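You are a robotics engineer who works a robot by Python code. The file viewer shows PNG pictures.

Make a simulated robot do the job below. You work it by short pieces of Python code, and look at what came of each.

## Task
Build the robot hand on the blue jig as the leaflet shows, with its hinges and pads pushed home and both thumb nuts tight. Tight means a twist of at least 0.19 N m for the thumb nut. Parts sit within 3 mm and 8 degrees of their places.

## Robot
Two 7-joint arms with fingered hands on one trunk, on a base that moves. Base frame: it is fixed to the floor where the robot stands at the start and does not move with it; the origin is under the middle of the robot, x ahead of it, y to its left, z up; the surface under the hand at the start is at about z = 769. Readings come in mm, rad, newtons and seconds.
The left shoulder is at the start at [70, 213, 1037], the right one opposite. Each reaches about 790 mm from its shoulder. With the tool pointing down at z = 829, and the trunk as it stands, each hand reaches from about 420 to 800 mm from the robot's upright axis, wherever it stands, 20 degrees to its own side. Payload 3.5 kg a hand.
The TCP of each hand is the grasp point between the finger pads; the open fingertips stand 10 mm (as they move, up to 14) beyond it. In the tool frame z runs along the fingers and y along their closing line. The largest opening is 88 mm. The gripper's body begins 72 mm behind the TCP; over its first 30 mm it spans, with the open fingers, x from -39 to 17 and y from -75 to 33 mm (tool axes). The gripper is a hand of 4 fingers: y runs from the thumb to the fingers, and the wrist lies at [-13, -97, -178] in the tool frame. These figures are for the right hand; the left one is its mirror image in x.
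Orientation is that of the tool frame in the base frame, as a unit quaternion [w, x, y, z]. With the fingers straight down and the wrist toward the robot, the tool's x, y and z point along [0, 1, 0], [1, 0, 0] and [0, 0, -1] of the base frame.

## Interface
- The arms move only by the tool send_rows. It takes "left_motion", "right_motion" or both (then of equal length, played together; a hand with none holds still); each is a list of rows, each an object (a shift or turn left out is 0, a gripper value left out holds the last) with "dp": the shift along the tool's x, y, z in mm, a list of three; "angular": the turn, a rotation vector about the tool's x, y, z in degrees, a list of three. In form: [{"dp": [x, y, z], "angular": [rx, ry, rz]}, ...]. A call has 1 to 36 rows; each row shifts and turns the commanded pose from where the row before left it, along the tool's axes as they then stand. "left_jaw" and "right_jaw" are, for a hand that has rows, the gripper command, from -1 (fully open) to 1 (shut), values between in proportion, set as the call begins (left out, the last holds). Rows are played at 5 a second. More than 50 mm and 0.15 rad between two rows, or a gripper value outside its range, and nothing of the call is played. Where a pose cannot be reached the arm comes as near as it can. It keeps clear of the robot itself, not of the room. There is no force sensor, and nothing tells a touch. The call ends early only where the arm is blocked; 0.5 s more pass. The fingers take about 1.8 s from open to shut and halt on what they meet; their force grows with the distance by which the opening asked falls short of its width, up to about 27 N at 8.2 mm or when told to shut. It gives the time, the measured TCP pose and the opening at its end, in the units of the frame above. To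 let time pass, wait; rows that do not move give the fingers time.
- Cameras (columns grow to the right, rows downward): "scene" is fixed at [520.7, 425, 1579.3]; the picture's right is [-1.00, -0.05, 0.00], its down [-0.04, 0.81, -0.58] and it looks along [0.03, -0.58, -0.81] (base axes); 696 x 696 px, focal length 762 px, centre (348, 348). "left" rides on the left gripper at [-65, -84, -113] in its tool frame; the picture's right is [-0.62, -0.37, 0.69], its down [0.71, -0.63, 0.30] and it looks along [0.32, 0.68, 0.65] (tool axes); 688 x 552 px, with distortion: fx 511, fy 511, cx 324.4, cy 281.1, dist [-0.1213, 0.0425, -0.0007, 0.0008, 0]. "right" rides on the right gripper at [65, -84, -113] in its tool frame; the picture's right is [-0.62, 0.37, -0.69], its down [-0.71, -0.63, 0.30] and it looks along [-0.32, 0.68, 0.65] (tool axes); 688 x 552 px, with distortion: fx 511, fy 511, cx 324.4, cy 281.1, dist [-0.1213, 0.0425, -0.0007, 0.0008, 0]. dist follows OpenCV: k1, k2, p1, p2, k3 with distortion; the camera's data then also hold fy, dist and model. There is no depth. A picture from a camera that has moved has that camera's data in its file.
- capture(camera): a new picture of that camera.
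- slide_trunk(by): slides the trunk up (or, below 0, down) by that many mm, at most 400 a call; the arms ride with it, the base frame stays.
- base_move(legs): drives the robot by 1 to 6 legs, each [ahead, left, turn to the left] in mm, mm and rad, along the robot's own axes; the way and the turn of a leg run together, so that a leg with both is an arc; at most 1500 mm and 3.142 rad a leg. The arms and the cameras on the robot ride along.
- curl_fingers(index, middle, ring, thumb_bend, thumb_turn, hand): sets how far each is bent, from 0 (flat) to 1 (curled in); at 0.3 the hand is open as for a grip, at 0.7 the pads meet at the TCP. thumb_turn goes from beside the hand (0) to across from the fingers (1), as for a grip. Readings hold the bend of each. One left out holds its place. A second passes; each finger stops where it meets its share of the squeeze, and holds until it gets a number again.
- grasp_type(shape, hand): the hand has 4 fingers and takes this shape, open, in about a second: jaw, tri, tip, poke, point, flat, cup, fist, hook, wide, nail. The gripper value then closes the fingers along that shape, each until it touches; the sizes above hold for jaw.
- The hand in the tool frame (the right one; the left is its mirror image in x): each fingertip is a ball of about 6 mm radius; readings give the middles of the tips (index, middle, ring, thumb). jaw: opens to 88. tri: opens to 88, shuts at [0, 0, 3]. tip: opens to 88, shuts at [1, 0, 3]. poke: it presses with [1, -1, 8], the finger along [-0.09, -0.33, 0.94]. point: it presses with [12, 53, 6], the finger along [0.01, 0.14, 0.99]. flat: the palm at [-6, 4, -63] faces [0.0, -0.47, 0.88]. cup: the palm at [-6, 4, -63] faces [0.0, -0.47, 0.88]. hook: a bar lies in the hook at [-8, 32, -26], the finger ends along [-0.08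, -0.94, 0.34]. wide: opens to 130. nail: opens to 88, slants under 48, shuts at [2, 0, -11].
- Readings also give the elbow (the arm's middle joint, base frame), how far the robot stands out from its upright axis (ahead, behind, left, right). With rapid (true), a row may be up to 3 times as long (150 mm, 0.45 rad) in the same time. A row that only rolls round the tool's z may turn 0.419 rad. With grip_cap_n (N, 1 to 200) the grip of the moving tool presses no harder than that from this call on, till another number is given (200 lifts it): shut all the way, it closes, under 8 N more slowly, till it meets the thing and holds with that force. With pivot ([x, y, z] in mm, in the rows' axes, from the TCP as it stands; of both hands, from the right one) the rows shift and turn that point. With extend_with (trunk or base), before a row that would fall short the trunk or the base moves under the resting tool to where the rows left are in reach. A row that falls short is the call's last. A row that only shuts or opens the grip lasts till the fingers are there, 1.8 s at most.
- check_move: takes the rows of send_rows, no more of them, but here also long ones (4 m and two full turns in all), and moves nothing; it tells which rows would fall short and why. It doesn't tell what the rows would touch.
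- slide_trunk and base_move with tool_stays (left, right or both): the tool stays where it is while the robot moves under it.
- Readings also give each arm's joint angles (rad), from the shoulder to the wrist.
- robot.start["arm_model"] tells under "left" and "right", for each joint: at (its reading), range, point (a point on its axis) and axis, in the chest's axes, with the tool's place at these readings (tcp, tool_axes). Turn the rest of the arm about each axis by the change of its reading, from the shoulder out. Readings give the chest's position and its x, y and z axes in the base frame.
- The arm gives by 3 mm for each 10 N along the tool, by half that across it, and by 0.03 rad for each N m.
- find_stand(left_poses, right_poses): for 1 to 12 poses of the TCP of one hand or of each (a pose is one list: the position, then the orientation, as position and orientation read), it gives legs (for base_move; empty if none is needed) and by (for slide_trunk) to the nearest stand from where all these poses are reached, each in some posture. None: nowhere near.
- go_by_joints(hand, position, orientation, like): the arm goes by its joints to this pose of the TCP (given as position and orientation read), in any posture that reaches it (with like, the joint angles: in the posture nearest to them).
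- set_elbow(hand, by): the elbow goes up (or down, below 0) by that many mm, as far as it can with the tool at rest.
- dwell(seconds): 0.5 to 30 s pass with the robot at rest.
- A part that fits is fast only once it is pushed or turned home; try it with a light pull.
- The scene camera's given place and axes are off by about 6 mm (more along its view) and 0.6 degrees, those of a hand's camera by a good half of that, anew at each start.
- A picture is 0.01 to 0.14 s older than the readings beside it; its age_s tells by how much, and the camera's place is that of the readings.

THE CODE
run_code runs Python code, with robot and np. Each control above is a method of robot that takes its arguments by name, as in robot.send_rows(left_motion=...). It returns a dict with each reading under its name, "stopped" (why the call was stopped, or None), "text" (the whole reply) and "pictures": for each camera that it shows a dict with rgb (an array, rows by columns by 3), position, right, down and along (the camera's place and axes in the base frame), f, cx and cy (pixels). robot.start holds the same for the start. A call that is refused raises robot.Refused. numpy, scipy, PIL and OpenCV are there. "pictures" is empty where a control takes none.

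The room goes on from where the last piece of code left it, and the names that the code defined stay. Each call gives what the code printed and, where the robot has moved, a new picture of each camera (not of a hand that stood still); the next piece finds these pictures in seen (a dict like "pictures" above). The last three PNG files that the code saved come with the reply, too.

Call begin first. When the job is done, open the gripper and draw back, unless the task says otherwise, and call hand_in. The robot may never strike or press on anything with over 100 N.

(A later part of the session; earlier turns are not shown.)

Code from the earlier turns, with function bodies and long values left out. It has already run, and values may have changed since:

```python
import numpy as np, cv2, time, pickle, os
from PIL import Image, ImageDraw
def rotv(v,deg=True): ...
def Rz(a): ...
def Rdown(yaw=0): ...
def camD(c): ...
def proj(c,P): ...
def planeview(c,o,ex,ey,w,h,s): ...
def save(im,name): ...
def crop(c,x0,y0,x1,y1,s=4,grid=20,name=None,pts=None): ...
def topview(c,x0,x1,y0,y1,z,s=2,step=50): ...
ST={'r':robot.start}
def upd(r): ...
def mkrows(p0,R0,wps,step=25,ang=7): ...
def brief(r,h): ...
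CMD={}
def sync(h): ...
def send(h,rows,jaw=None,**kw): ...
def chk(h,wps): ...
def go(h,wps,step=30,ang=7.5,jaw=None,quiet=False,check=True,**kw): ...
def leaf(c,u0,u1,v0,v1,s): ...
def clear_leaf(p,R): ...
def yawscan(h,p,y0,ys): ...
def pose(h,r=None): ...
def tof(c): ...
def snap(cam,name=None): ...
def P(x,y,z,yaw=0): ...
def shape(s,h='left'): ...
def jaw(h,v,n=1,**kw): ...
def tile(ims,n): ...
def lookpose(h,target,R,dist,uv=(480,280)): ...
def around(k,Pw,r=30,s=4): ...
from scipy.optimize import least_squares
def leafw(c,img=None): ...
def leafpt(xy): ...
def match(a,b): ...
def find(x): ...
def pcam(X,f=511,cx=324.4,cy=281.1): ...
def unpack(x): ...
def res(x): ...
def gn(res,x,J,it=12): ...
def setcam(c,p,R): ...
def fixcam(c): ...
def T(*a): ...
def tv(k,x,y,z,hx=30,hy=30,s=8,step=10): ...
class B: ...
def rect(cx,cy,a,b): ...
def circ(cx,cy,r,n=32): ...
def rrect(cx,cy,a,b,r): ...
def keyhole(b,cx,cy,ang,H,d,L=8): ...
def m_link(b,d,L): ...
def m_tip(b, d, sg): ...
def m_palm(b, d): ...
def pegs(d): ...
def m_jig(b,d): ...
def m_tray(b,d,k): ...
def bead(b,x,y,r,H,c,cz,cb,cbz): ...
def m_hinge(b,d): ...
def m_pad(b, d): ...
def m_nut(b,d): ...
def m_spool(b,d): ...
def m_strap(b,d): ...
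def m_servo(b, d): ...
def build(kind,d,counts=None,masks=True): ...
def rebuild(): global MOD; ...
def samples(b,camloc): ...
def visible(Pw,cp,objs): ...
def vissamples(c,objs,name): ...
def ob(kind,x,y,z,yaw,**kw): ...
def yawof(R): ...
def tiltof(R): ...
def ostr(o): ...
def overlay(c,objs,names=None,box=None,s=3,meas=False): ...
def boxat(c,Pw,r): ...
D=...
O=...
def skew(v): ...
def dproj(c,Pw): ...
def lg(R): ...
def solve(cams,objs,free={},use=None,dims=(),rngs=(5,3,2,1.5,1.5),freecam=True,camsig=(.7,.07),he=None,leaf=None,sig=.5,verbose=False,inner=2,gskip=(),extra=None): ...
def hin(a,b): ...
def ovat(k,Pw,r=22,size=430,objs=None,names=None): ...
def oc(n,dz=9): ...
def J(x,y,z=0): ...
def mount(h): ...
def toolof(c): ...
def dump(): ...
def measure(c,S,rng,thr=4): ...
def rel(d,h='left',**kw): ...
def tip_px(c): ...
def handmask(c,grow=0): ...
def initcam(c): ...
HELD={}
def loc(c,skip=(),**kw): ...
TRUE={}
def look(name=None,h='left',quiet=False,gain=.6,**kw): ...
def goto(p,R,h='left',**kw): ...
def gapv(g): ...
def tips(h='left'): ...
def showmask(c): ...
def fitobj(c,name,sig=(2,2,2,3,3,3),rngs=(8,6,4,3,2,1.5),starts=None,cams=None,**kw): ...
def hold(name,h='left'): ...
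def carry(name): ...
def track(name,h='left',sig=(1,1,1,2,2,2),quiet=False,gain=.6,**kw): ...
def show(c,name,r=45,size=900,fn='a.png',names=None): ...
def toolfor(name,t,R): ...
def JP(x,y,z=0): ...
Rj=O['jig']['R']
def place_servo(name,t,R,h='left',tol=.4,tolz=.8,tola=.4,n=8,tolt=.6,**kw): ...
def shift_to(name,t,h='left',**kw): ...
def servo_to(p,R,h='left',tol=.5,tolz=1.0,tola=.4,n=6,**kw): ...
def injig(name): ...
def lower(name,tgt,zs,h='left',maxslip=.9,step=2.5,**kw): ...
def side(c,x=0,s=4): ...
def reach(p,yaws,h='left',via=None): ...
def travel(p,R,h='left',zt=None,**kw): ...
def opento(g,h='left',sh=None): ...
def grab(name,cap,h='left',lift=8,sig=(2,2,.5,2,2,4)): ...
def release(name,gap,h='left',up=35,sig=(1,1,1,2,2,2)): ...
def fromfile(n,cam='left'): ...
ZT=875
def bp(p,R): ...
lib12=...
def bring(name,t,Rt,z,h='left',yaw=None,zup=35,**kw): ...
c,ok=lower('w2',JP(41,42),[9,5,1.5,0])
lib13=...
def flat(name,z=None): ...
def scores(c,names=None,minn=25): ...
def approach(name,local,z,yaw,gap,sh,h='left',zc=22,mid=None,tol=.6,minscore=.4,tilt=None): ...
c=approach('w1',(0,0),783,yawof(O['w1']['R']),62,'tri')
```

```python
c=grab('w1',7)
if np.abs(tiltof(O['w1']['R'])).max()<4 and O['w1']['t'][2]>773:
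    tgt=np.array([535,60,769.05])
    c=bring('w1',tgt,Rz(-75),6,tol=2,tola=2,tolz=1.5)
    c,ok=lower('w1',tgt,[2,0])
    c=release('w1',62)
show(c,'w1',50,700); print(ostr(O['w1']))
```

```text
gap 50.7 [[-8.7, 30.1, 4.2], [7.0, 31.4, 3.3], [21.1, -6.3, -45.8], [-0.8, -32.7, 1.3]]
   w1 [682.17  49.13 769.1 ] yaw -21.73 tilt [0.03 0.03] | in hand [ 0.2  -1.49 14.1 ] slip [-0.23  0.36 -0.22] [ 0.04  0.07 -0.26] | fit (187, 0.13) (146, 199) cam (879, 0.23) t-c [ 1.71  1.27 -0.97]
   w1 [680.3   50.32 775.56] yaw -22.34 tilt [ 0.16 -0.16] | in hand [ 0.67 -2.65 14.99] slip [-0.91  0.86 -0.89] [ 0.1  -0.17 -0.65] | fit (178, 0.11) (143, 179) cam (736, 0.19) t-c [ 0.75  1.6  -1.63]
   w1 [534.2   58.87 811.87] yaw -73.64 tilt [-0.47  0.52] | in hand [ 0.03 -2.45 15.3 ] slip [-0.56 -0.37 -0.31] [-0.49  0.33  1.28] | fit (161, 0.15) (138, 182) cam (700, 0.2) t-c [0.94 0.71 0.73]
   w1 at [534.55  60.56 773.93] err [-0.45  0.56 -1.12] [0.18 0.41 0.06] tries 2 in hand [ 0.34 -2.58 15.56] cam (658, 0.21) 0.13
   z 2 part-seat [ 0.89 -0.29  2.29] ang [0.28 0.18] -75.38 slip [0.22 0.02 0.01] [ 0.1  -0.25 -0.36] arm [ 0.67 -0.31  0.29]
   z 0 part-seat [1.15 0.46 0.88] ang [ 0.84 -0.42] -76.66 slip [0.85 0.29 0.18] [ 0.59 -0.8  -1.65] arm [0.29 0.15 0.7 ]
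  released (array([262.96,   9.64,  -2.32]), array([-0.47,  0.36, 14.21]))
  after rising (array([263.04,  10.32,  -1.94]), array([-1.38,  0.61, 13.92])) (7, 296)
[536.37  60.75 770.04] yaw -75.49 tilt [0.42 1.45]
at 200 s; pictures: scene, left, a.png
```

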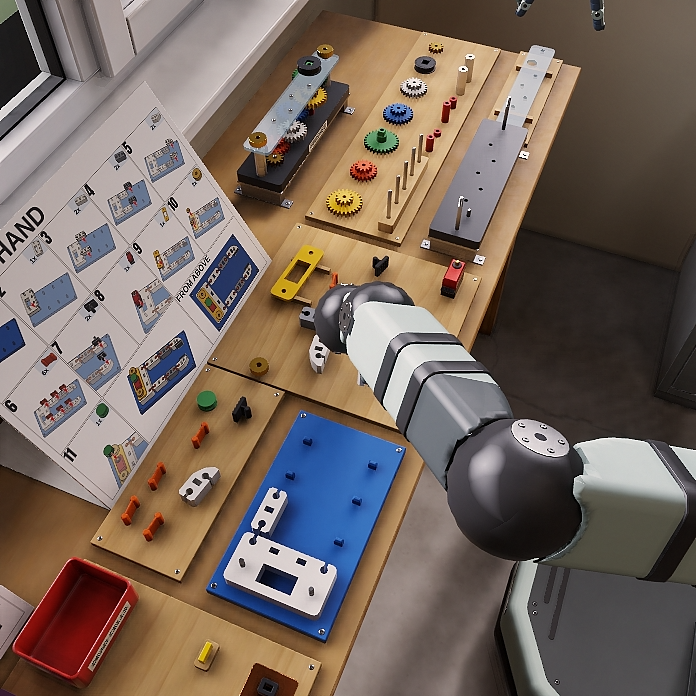

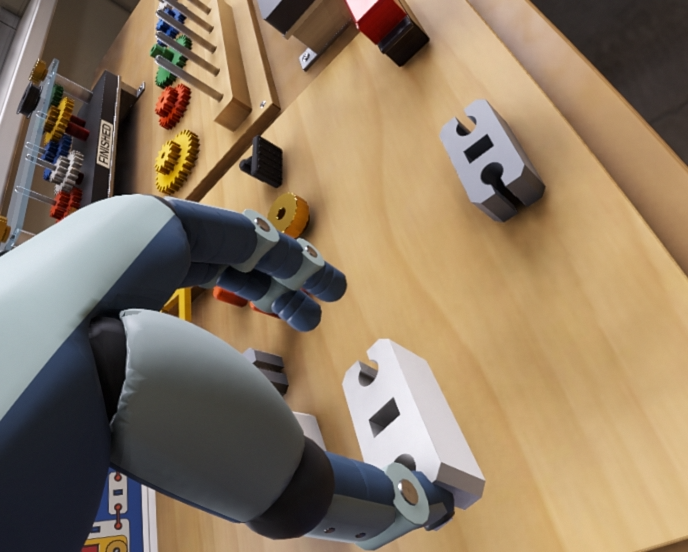

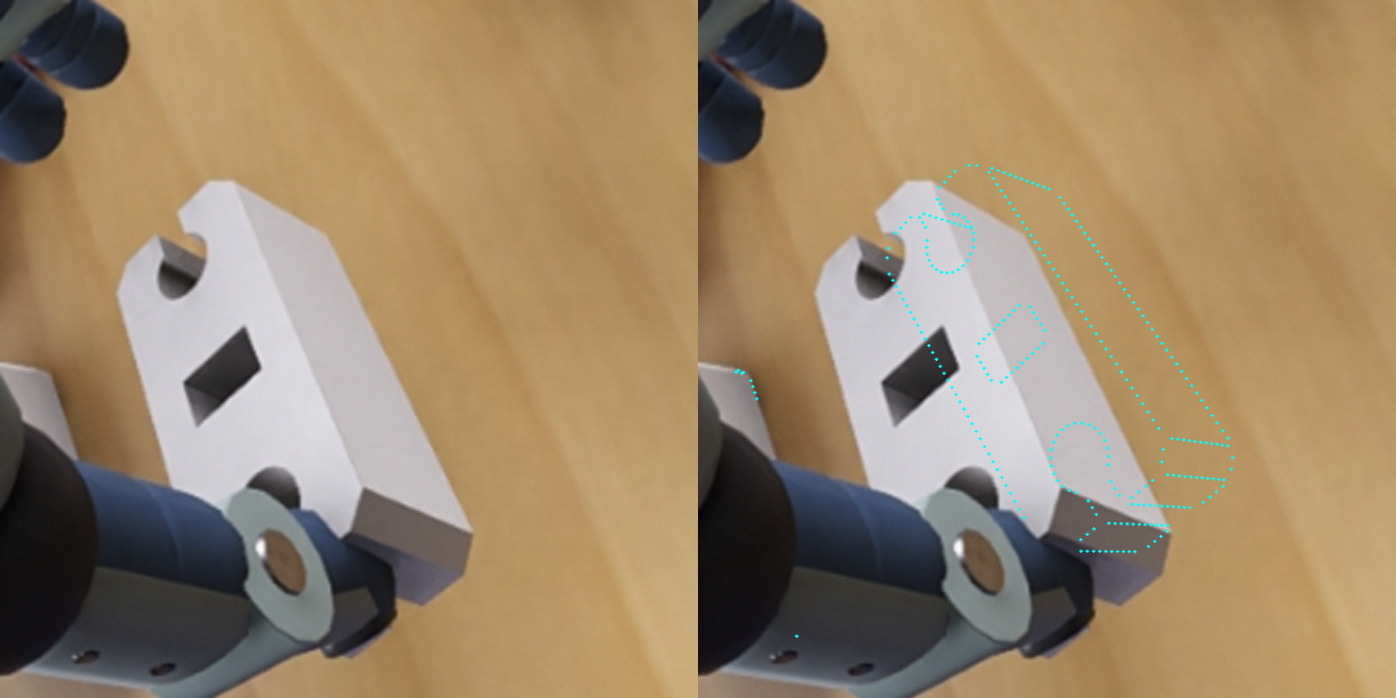

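```python
def pnp(c,name,Pl,uv):
    Pl=np.array(Pl,float); uv=np.array(uv,float); o=O[name]
    f=lambda x:(proj(c,Pl@(rotv(x[3:])@o['R']).T+o['t']+x[:3])-uv).ravel()
    s=least_squares(f,np.zeros(6)); O[name]=dict(o,t=o['t']+s.x[:3],R=rotv(s.x[3:])@o['R']); print('pnp',s.fun.round(1))
H_=D['H']
pnp(c,'w1',[(23,-11,H_),(23,11,H_),(-23,-11,H_),(-23,-11,0),(23,-11,0),(3.25,-5.25,H_),(-3.25,5.25,H_),(3.25,5.25,H_)],[(388,339),(344,383),(441,463),(485,482),(426,360),(393,398),(374,437),(369,421)])
out=fitobj(c,'w1',(3,3,3,5,5,5)); print(ostr(O['w1']),out['score'],TRUE['left'][0],tips())
hold('w1'); print(HELD['w1'][1]); show(c,'w1',45,700)
```

```text
pnp [ 0.4 -0.2 -1.5  0.6 -0.5  0.5 -0.3 -0.7  0.6  0.2  0.7 -0.3  0.6  0.9  0.  -1. ]
[531.79  74.82 799.37] yaw -75.55 tilt [14.59  3.31] (190, 220) [535.93  57.68 820.91] [[ -7.   37.1   3.3]
 [  7.   37.1   4. ]
 [ 20.8  -6.8 -46.6]
 [  0.3 -38.4   3.2]]
[  0.27 -17.44  21.69]
at 200 s; pictures: a.png
```

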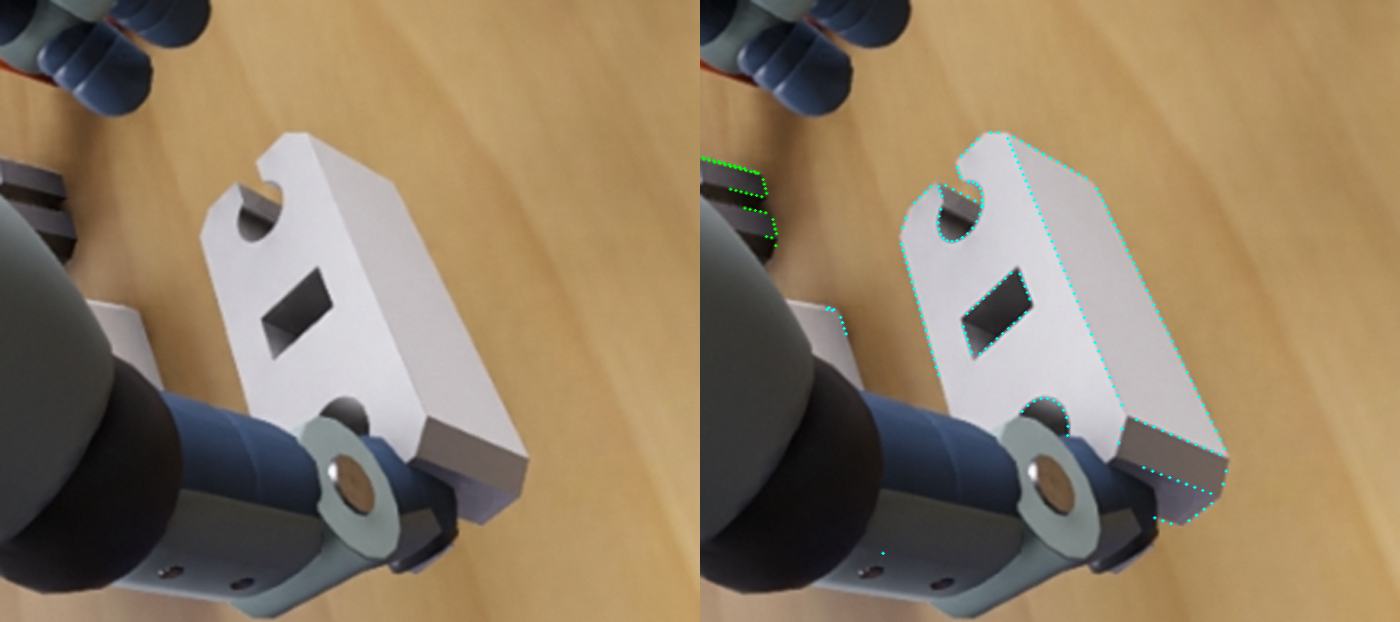

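```python
fs=sorted(os.listdir('pics')); ls=[f for f in fs if 'left' in f and f.endswith('.png')][-6:]; print(ls)
save(tile([crop(np.array(Image.open('pics/'+f).convert('RGB')),280,260,520,552,2.5,grid=0) for f in ls],3),'a.png')
```

```text
['432_left.png', '434_left.png', '436_left.png', '438_left.png', '440_left.png', '441_left.png']
at 200 s; pictures: a.png
```

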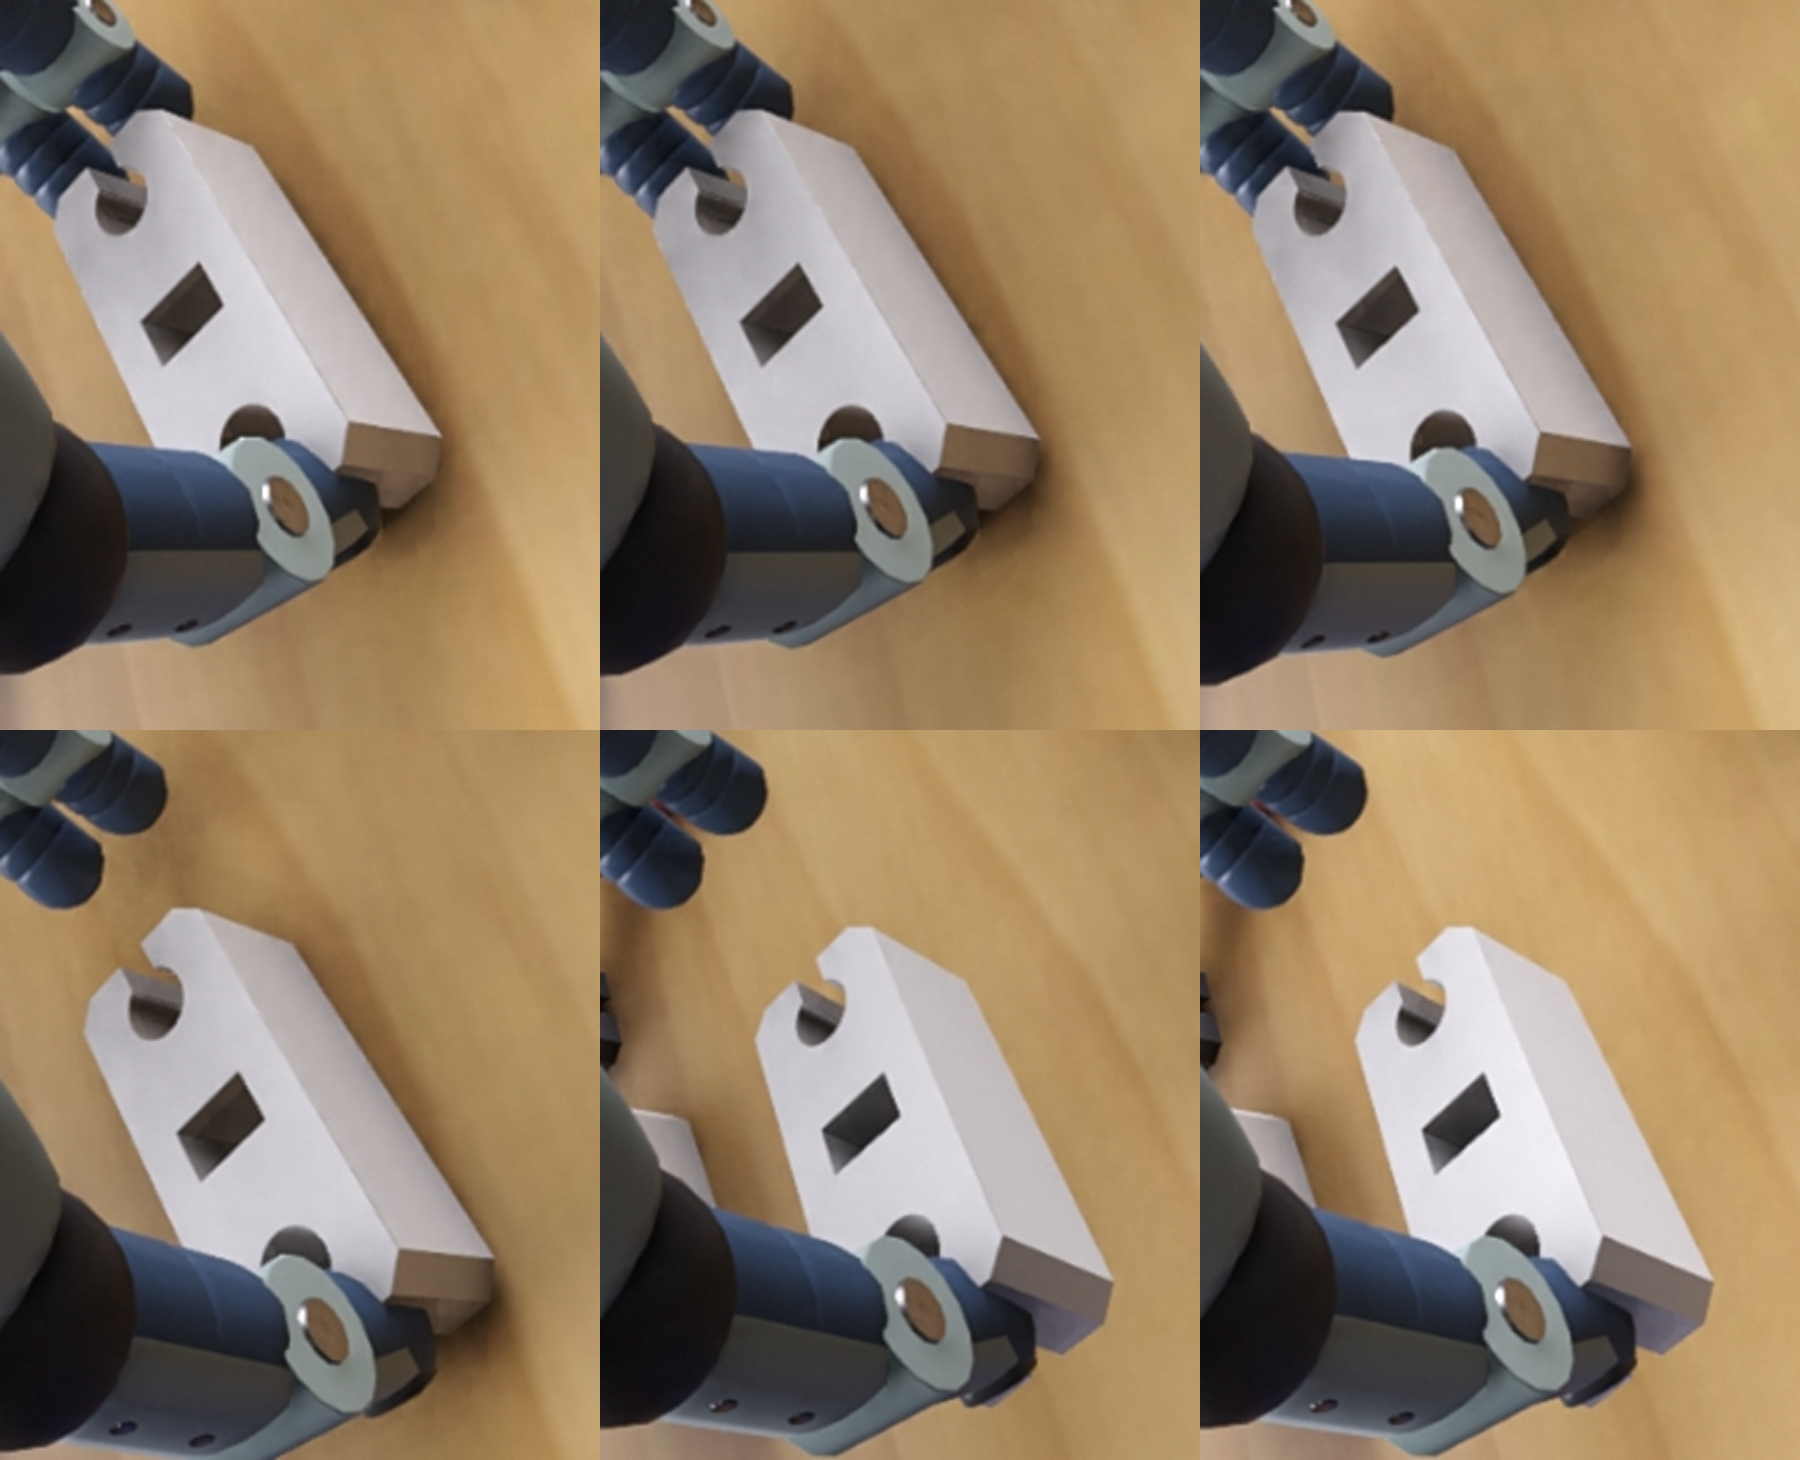

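```python
def track2(name,h='left',starts=None,sig=(3,3,3,8,8,8),**kw):
    return track(name,h,sig=sig,starts=starts,gain=0,rngs=(12,8,6,4,3,2,1.5),**kw)
for dz in (-21,-4,-3,-3,-3):
    rel((0,0,dz),step=7 if dz<-5 else 3)
    ax=TRUE['left'][1][:,0]
    c=track2('w1',starts=[np.r_[0,0,a*.45,ax*a] for a in (0,-5,5)]+[np.r_[0,0,a*.45,-ax*a] for a in (-5,5)]); print(TRUE['left'][0],tips()[3])
show(c,'w1',45,700)
```

```text
w1 [531.51  74.62 778.94] yaw -76.18 tilt [13.23  2.63] | in hand [  0.79 -17.83  20.19] slip [0.4  0.49 1.51] [-1.43 -0.55 -0.66] | fit (207, 0.13) (185, 211) cam (603, 0.19) t-c [-1.17  1.73 -0.24]
[535.25  57.   798.98] [ -0.2 -37.8   2.4]
   w1 [531.79  73.5  774.74] yaw -74.45 tilt [11.72  3.15] | in hand [  0.55 -16.57  20.49] slip [ 0.09 -1.27 -0.31] [-1.46  0.09  1.83] | fit (209, 0.12) (189, 214) cam (622, 0.21) t-c [-0.96  1.88 -0.14]
[535.47  57.15 795.08] [ -0.4 -38.1   3.4]
   w1 [531.92  72.58 773.75] yaw -75.90 tilt [9.21 2.57] | in hand [ -0.2  -15.76  18.55] slip [-0.52 -1.    1.92] [-2.74 -0.3  -1.33] | fit (211, 0.14) (188, 214) cam (738, 0.26) t-c [-0.34  1.91 -0.08]
[536.09  57.18 792.14] [ -0.5 -38.    2.8]
   w1 [532.72  69.82 771.47] yaw -76.07 tilt [4.51 1.53] | in hand [ -0.01 -13.89  17.19] slip [ 0.66 -1.77  1.34] [-4.7  -1.05 -0.19] | fit (211, 0.15) (181, 213) cam (664, 0.22) t-c [-0.18  0.94 -0.7 ]
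[536.24  56.21 788.52] [ -0.2 -37.2   3.5]
   w1 [533.68  68.85 769.95] yaw -77.13 tilt [1.82 0.85] | in hand [ -0.22 -13.48  15.58] slip [-0.1  -0.47  1.61] [-2.64 -0.64 -1.03] | fit (206, 0.17) (174, 209) cam (790, 0.25) t-c [ 0.88  0.46 -0.81]
[537.3   55.73 785.41] [ -0.8 -38.1   2.2]
at 205 s; pictures: scene, left, a.png
```

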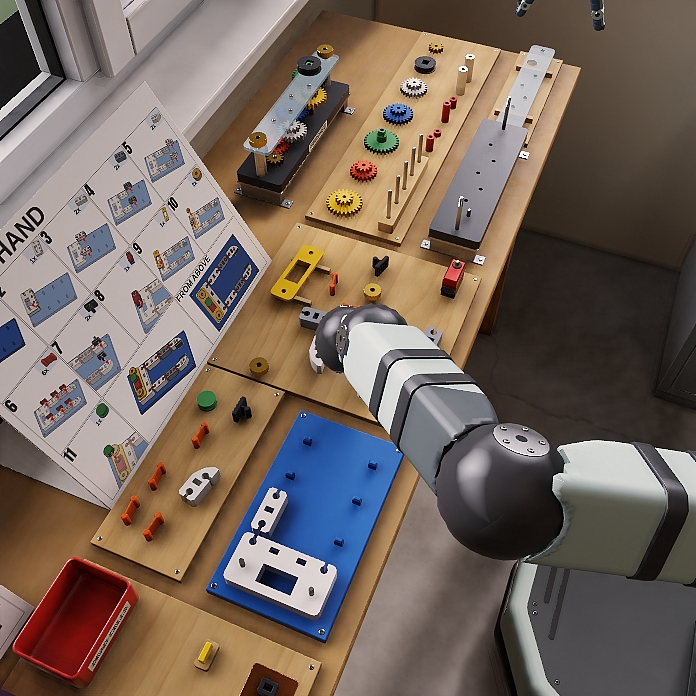

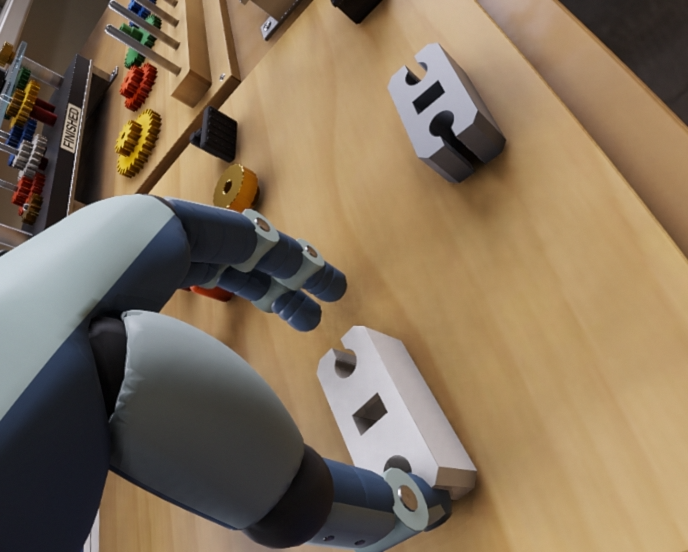

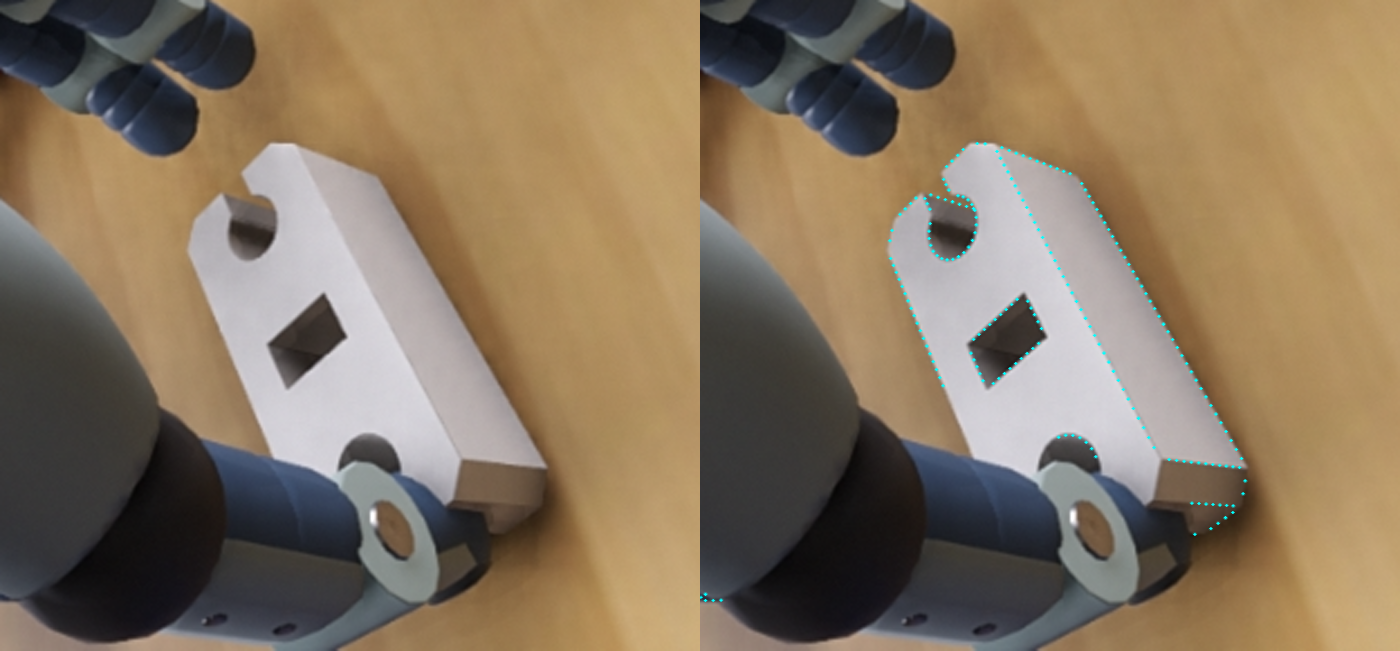

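```python
def pivot_move(pt_tool,rv_tool,d=(0,0,0),h='left',n=None,**kw):
    p,R=CMD[h]; c0=p+R@np.array(pt_tool,float); a=np.linalg.norm(rv_tool); n=n or max(1,int(np.ceil(a/4))); wps=[]
    for i in range(1,n+1):
        Rn=R@rotv(np.array(rv_tool,float)*i/n); wps.append((c0+np.array(d,float)*i/n-Rn@np.array(pt_tool,float),Rn))
    return go(h,wps,**{'quiet':True,**kw})
TH=[-.3,-38,3]
for k in range(3):
    pivot_move(TH,[-8,0,0],d=(0,0,0))
    ax=TRUE['left'][1][:,0]
    c=track2('w1',starts=[np.r_[0,0,0,0,0,0]]+[np.r_[0,0,-abs(a)*.45,ax*a] for a in (4,8)]); print(TRUE['left'][0]+TRUE['left'][1]@TH,tips()[3],ST['r']['left_bend'])
show(c,'w1',45,700)
```

```text
w1 [534.29  68.94 769.7 ] yaw -76.27 tilt [ 1.62 -0.46] | in hand [  0.45 -15.49  19.49] slip [ 0.29  1.63 -4.13] [7.28 0.82 0.82] | fit (211, 0.15) (182, 215) cam (763, 0.28) t-c [ 0.84  0.35 -0.49]
[527.25  92.34 783.19] [ -0.2 -37.8   3.1] [0.42, 0.42, 0.95, 0.4, 0.99]
   w1 [534.42  68.89 774.23] yaw -77.32 tilt [-5.08 -1.99] | in hand [  0.14 -16.26  19.25] slip [-0.5   0.71  0.02] [ 1.48  0.42 -0.7 ] | fit (213, 0.15) (175, 217) cam (665, 0.24) t-c [1.02 1.31 0.56]
[527.62  93.28 783.99] [  0.4 -37.7   1.6] [0.42, 0.42, 0.95, 0.44, 0.99]
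   w1 [533.56  67.53 776.12] yaw -77.18 tilt [-11.45  -3.44] | in hand [  0.2  -16.93  19.71] slip [-0.05  0.43 -0.69] [1.17 0.36 0.13] | fit (198, 0.15) (163, 211) cam (813, 0.26) t-c [ 0.05  0.56 -0.5 ]
[526.56  92.56 783.02] [ -0.2 -38.3   3.1] [0.42, 0.42, 0.95, 0.42, 0.99]
at 208 s; pictures: scene, left, a.png
```

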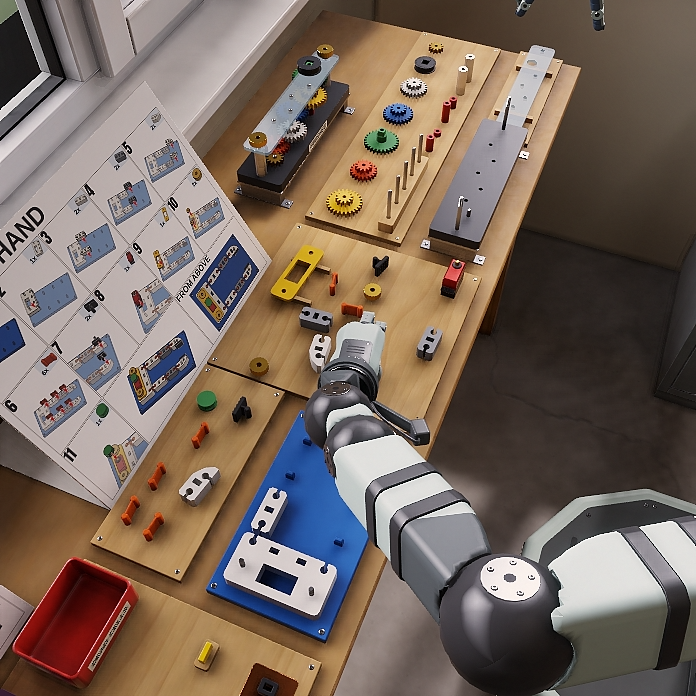

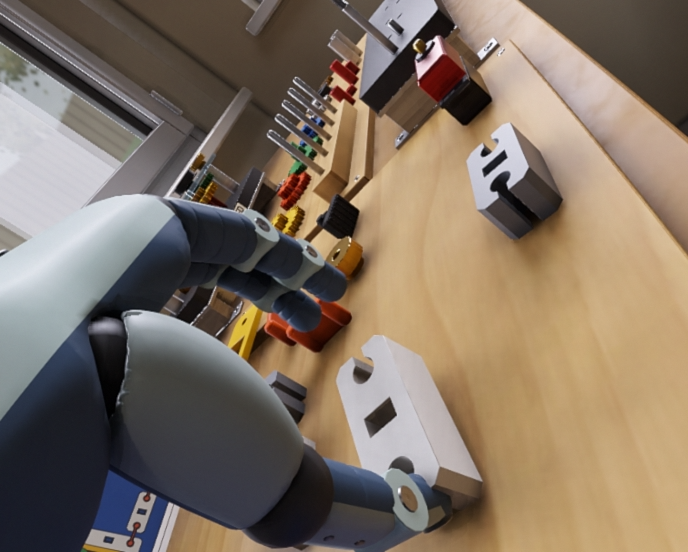

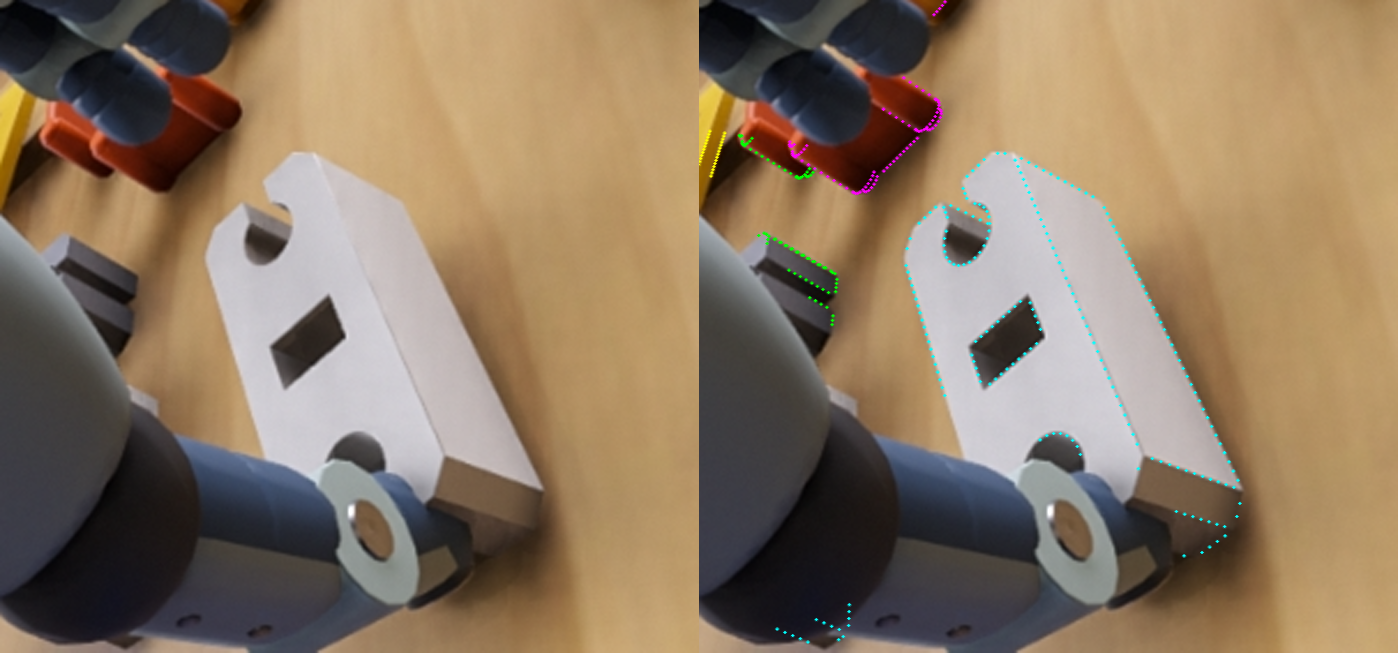

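```python
r=shape('tri','right'); print(r['right_bend'],r['right_fingertips'])
r=upd(robot.curl_fingers(thumb_bend=0.3,hand='right'))
for b in (0.5,0.6,0.66,0.7,0.74,0.78,0.82,0.86):
    r=upd(robot.curl_fingers(index=b,middle=b,hand='right')); print(b,r['right_bend'],r['right_fingertips'][:2])
for b in (0.42,0.3,0.2,0.1,0.0):
    r=upd(robot.curl_fingers(thumb_bend=b,hand='right')); print('thumb',b,r['right_bend'],r['right_fingertips'][3])
shape('jaw','right')
c=track2('w1')
```

```text
[0.31, 0.3, 0.93, 0.3, 0.97] [[6.5, 48.6, 2.5], [-7.2, 50.6, 2.8], [-21.2, -6.4, -42.6], [0.2, -50.0, 1.0]]
0.5 [0.49, 0.5, 0.95, 0.33, 0.97] [[5.2, 27.6, 3.7], [-8.9, 28.1, 3.6]]
0.6 [0.6, 0.6, 0.95, 0.33, 0.97] [[5.6, 17.4, 4.1], [-9.5, 16.4, 2.7]]
0.66 [0.66, 0.66, 0.95, 0.34, 0.97] [[4.7, 10.0, 3.1], [-9.6, 10.8, 2.5]]
0.7 [0.7, 0.7, 0.95, 0.34, 0.97] [[5.0, 5.3, 3.1], [-8.9, 6.0, 2.5]]
0.74 [0.74, 0.74, 0.95, 0.34, 0.97] [[4.2, -2.7, -1.2], [-9.0, -0.1, -3.5]]
0.78 [0.78, 0.78, 0.95, 0.34, 0.98] [[3.4, -7.6, -7.4], [-8.2, -5.8, -9.4]]
0.82 [0.82, 0.82, 0.95, 0.33, 0.99] [[2.9, -11.2, -15.4], [-8.2, -10.3, -16.7]]
0.86 [0.86, 0.86, 0.95, 0.33, 0.99] [[3.7, -13.7, -23.7], [-9.0, -11.1, -25.2]]
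thumb 0.42 [0.86, 0.86, 0.95, 0.37, 1.0] [1.8, -37.0, 2.1]
thumb 0.3 [0.86, 0.86, 0.95, 0.33, 0.99] [-0.2, -49.8, 0.9]
thumb 0.2 [0.86, 0.86, 0.95, 0.21, 1.0] [1.1, -55.9, -0.8]
thumb 0.1 [0.86, 0.86, 0.95, 0.15, 0.98] [-0.7, -59.5, -3.0]
thumb 0.0 [0.86, 0.86, 0.95, 0.04, 0.97] [-0.5, -64.1, -5.4]
   w1 [533.3   67.53 776.24] yaw -77.82 tilt [-11.34  -3.24] | in hand [ -0.19 -16.5   19.79] slip [-0.27 -0.52  0.1 ] [ 0.12  0.03 -0.66] | fit (202, 0.14) (163, 212) cam (956, 0.29) t-c [ 0.08  1.07 -0.49]
at 226 s; pictures: scene, right
```

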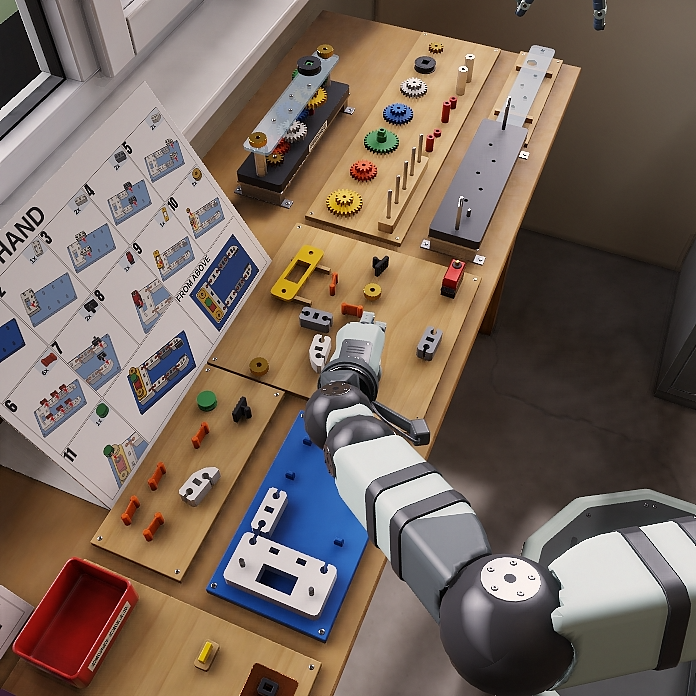

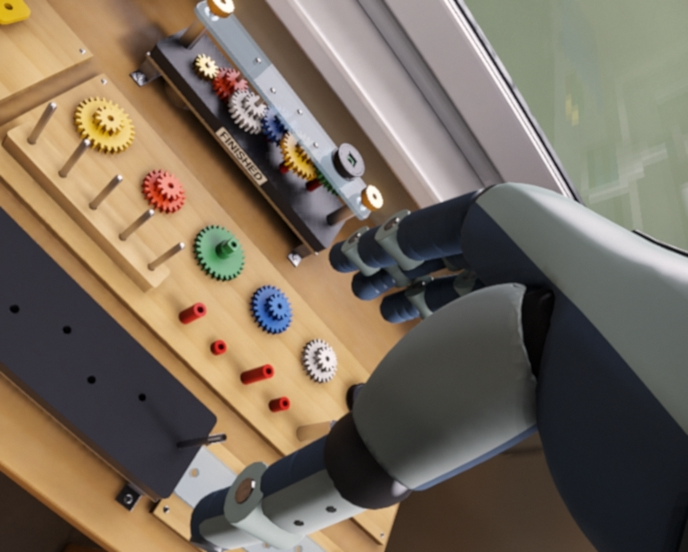

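```python
rel((0,0,14),step=5)
def curl(h='left',**kw):
    r=upd(robot.curl_fingers(hand=h,**kw)); print('  ',r[h+'_bend'],r[h+'_fingertips']); return r
ims=[]
def shot():
    c=snap('left'); ims.append(crop(c,220,200,560,552,1.8,grid=0))
curl(thumb_bend=0.3); shot(); curl(thumb_bend=0.2); shot()
curl(index=0.66,middle=0.66); shot()
save(tile(ims,3),'a.png')
```

```text
[0.42, 0.42, 0.95, 0.35, 1.0] [[-7.0, 37.1, 3.3], [7.0, 37.1, 4.0], [20.8, -6.8, -46.6], [3.1, -48.2, 0.8]]
   [0.42, 0.42, 0.95, 0.02, 0.95] [[-7.0, 37.1, 3.3], [7.0, 37.1, 4.0], [20.8, -6.8, -46.6], [4.9, -61.7, -4.5]]
   [0.49, 0.49, 0.95, 0.0, 0.99] [[-7.5, 27.5, 3.9], [10.1, 28.2, 5.2], [20.8, -6.8, -46.6], [3.7, -61.5, -5.2]]
at 236 s; pictures: scene, left, a.png
```

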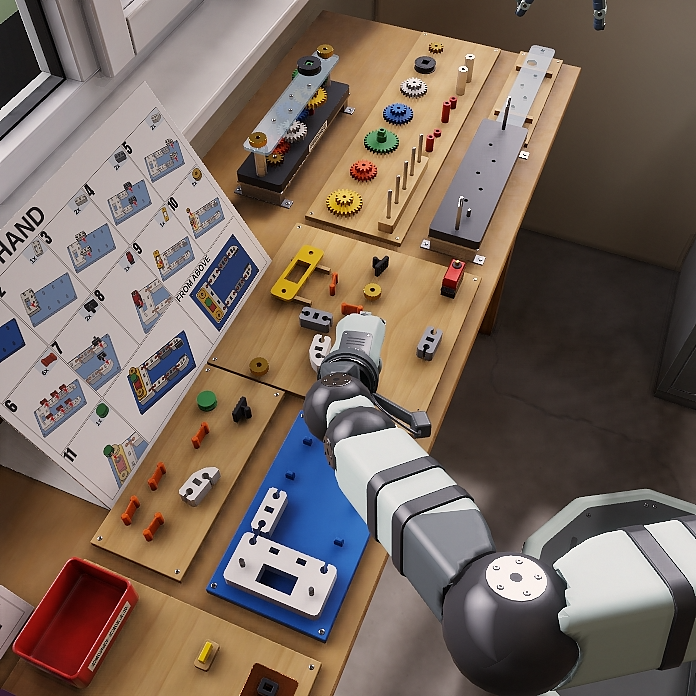

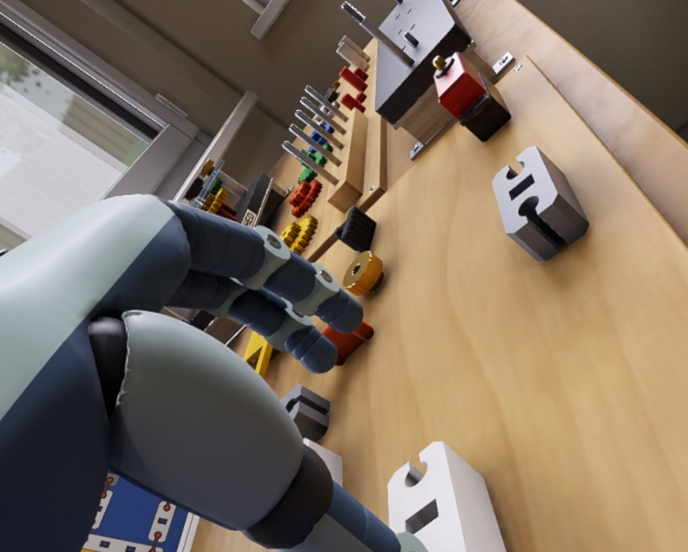

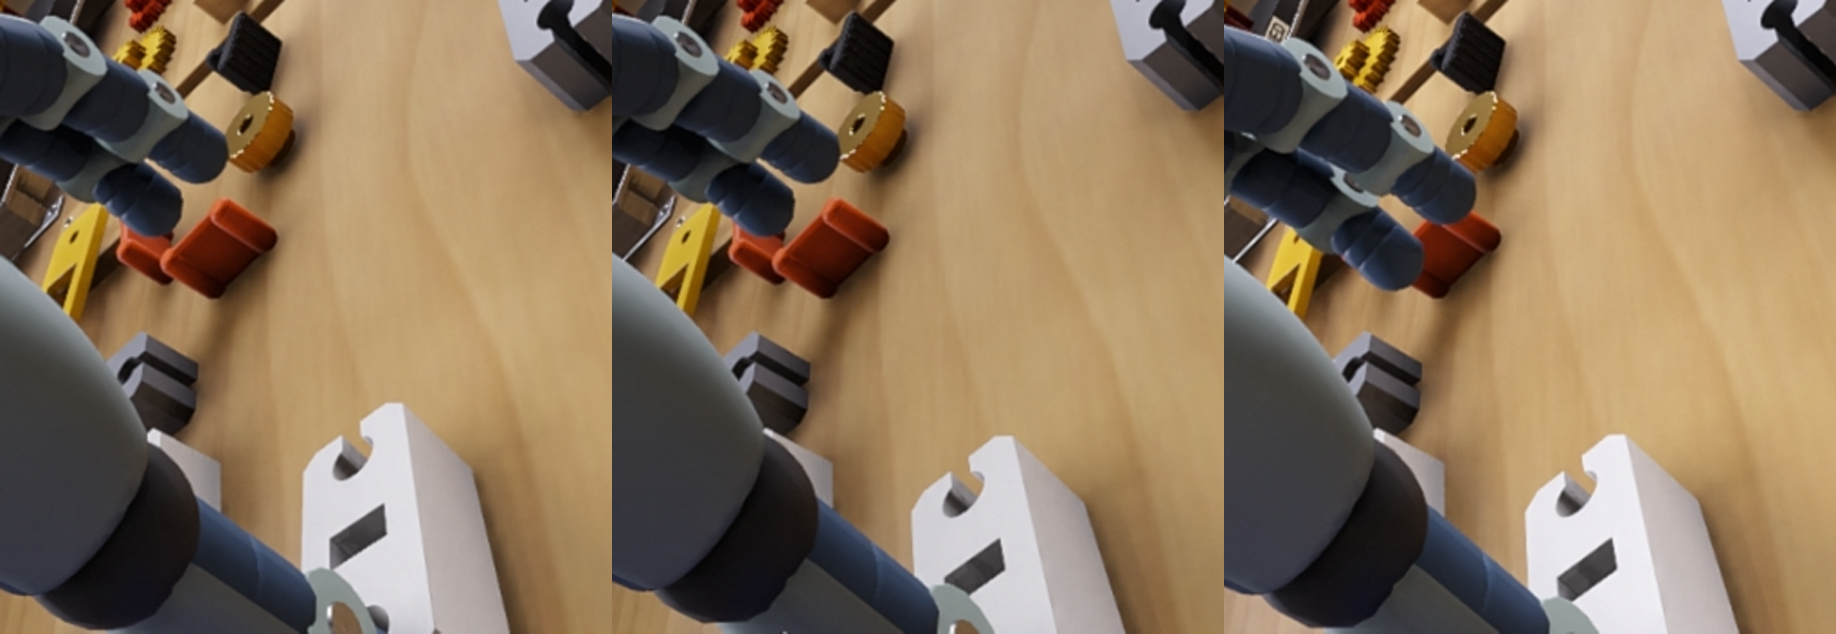

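```python
c=look(quiet=True,gain=0); carry('w1')
pnp(c,'w1',[(23,-11,H_),(23,11,H_),(23,-11,0),(3.25,-5.25,H_),(3.25,5.25,H_),(26,8,H_),(26,-8,H_)],[(442,442),(387,483),(481,478),(437.5,499.5),(406,521),(393,474),(433,442)])
out=fitobj(c,'w1',(3,3,3,5,5,5)); hold('w1'); print(ostr(O['w1']),out['score'],HELD['w1'][1],'thumb w',TRUE['left'][0]+TRUE['left'][1]@tips()[3])
o=O['w1']; print('corners',[ (o['t']+o['R']@np.array(q)).round(1) for q in [(26,0,0),(-26,0,0)]], 'thumb in link',o['R'].T@(TRUE['left'][0]+TRUE['left'][1]@tips()[3]-o['t']))
print('far top edge in tool',TRUE['left'][1].T@(o['t']+o['R']@np.array([26,0,18])-TRUE['left'][0]))
show(c,'w1',45,700)
```

```text
pnp [ 0.3  0.1 -0.5  1.4 -0.1  0.  -0.5 -0.2  0.5  0.1  0.3 -1.5  0.1  0.1]
[532.95  98.64 775.84] yaw -71.74 tilt [14.37 -0.8 ] (126, 133) [  7.14 -51.18  20.53] thumb w [524.66 116.87 795.32]
corners [array([540.9,  74.6, 769.7]), array([525. , 122.6, 782. ])] thumb in link [-23.93  -0.84  14.4 ]
far top edge in tool [  7.41 -19.59  21.93]
at 238 s; pictures: a.png
```

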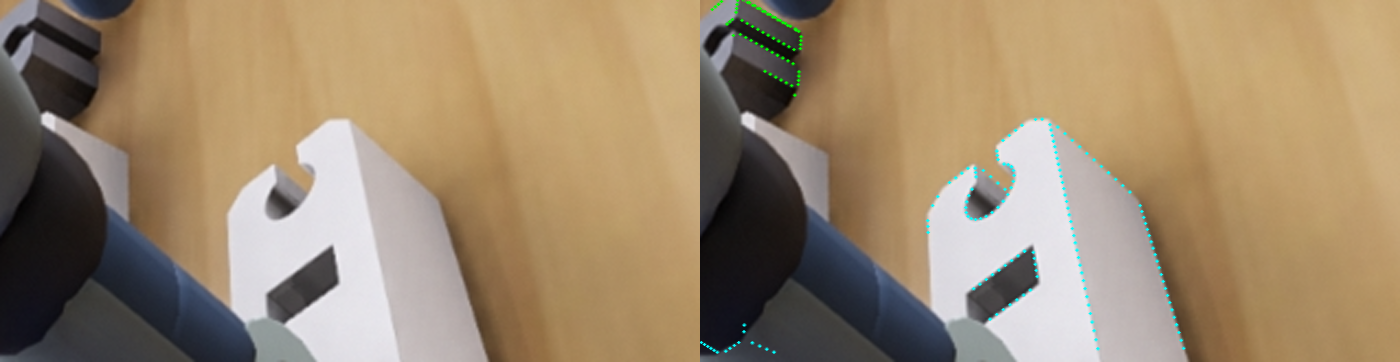

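```python
r=rel((0,0,1),grip_cap_n=15); print(r['left_bend'],r['left_fingertips'])
ims=[]; shot()
curl(index=0.79,middle=0.79); shot()
upd(robot.dwell(seconds=1)); print(ST['r']['left_bend'],tips().tolist()); shot()
save(tile(ims,3),'a.png')
```

```text
[0.66, 0.66, 0.95, 0.0, 0.99] [[-5.2, 9.6, 2.7], [8.8, 10.1, 3.3], [20.8, -6.8, -46.6], [4.5, -63.4, -5.6]]
   [0.77, 0.78, 0.95, 0.0, 1.0] [[-4.1, -7.5, -7.2], [7.4, -6.4, -10.3], [20.8, -6.8, -46.6], [4.5, -63.4, -5.6]]
[0.79, 0.79, 0.95, 0.02, 1.0] [[-4.2, -9.8, -9.6], [8.4, -6.9, -10.9], [20.8, -6.8, -46.6], [4.5, -63.4, -5.6]]
at 245 s; pictures: scene, left, a.png
```

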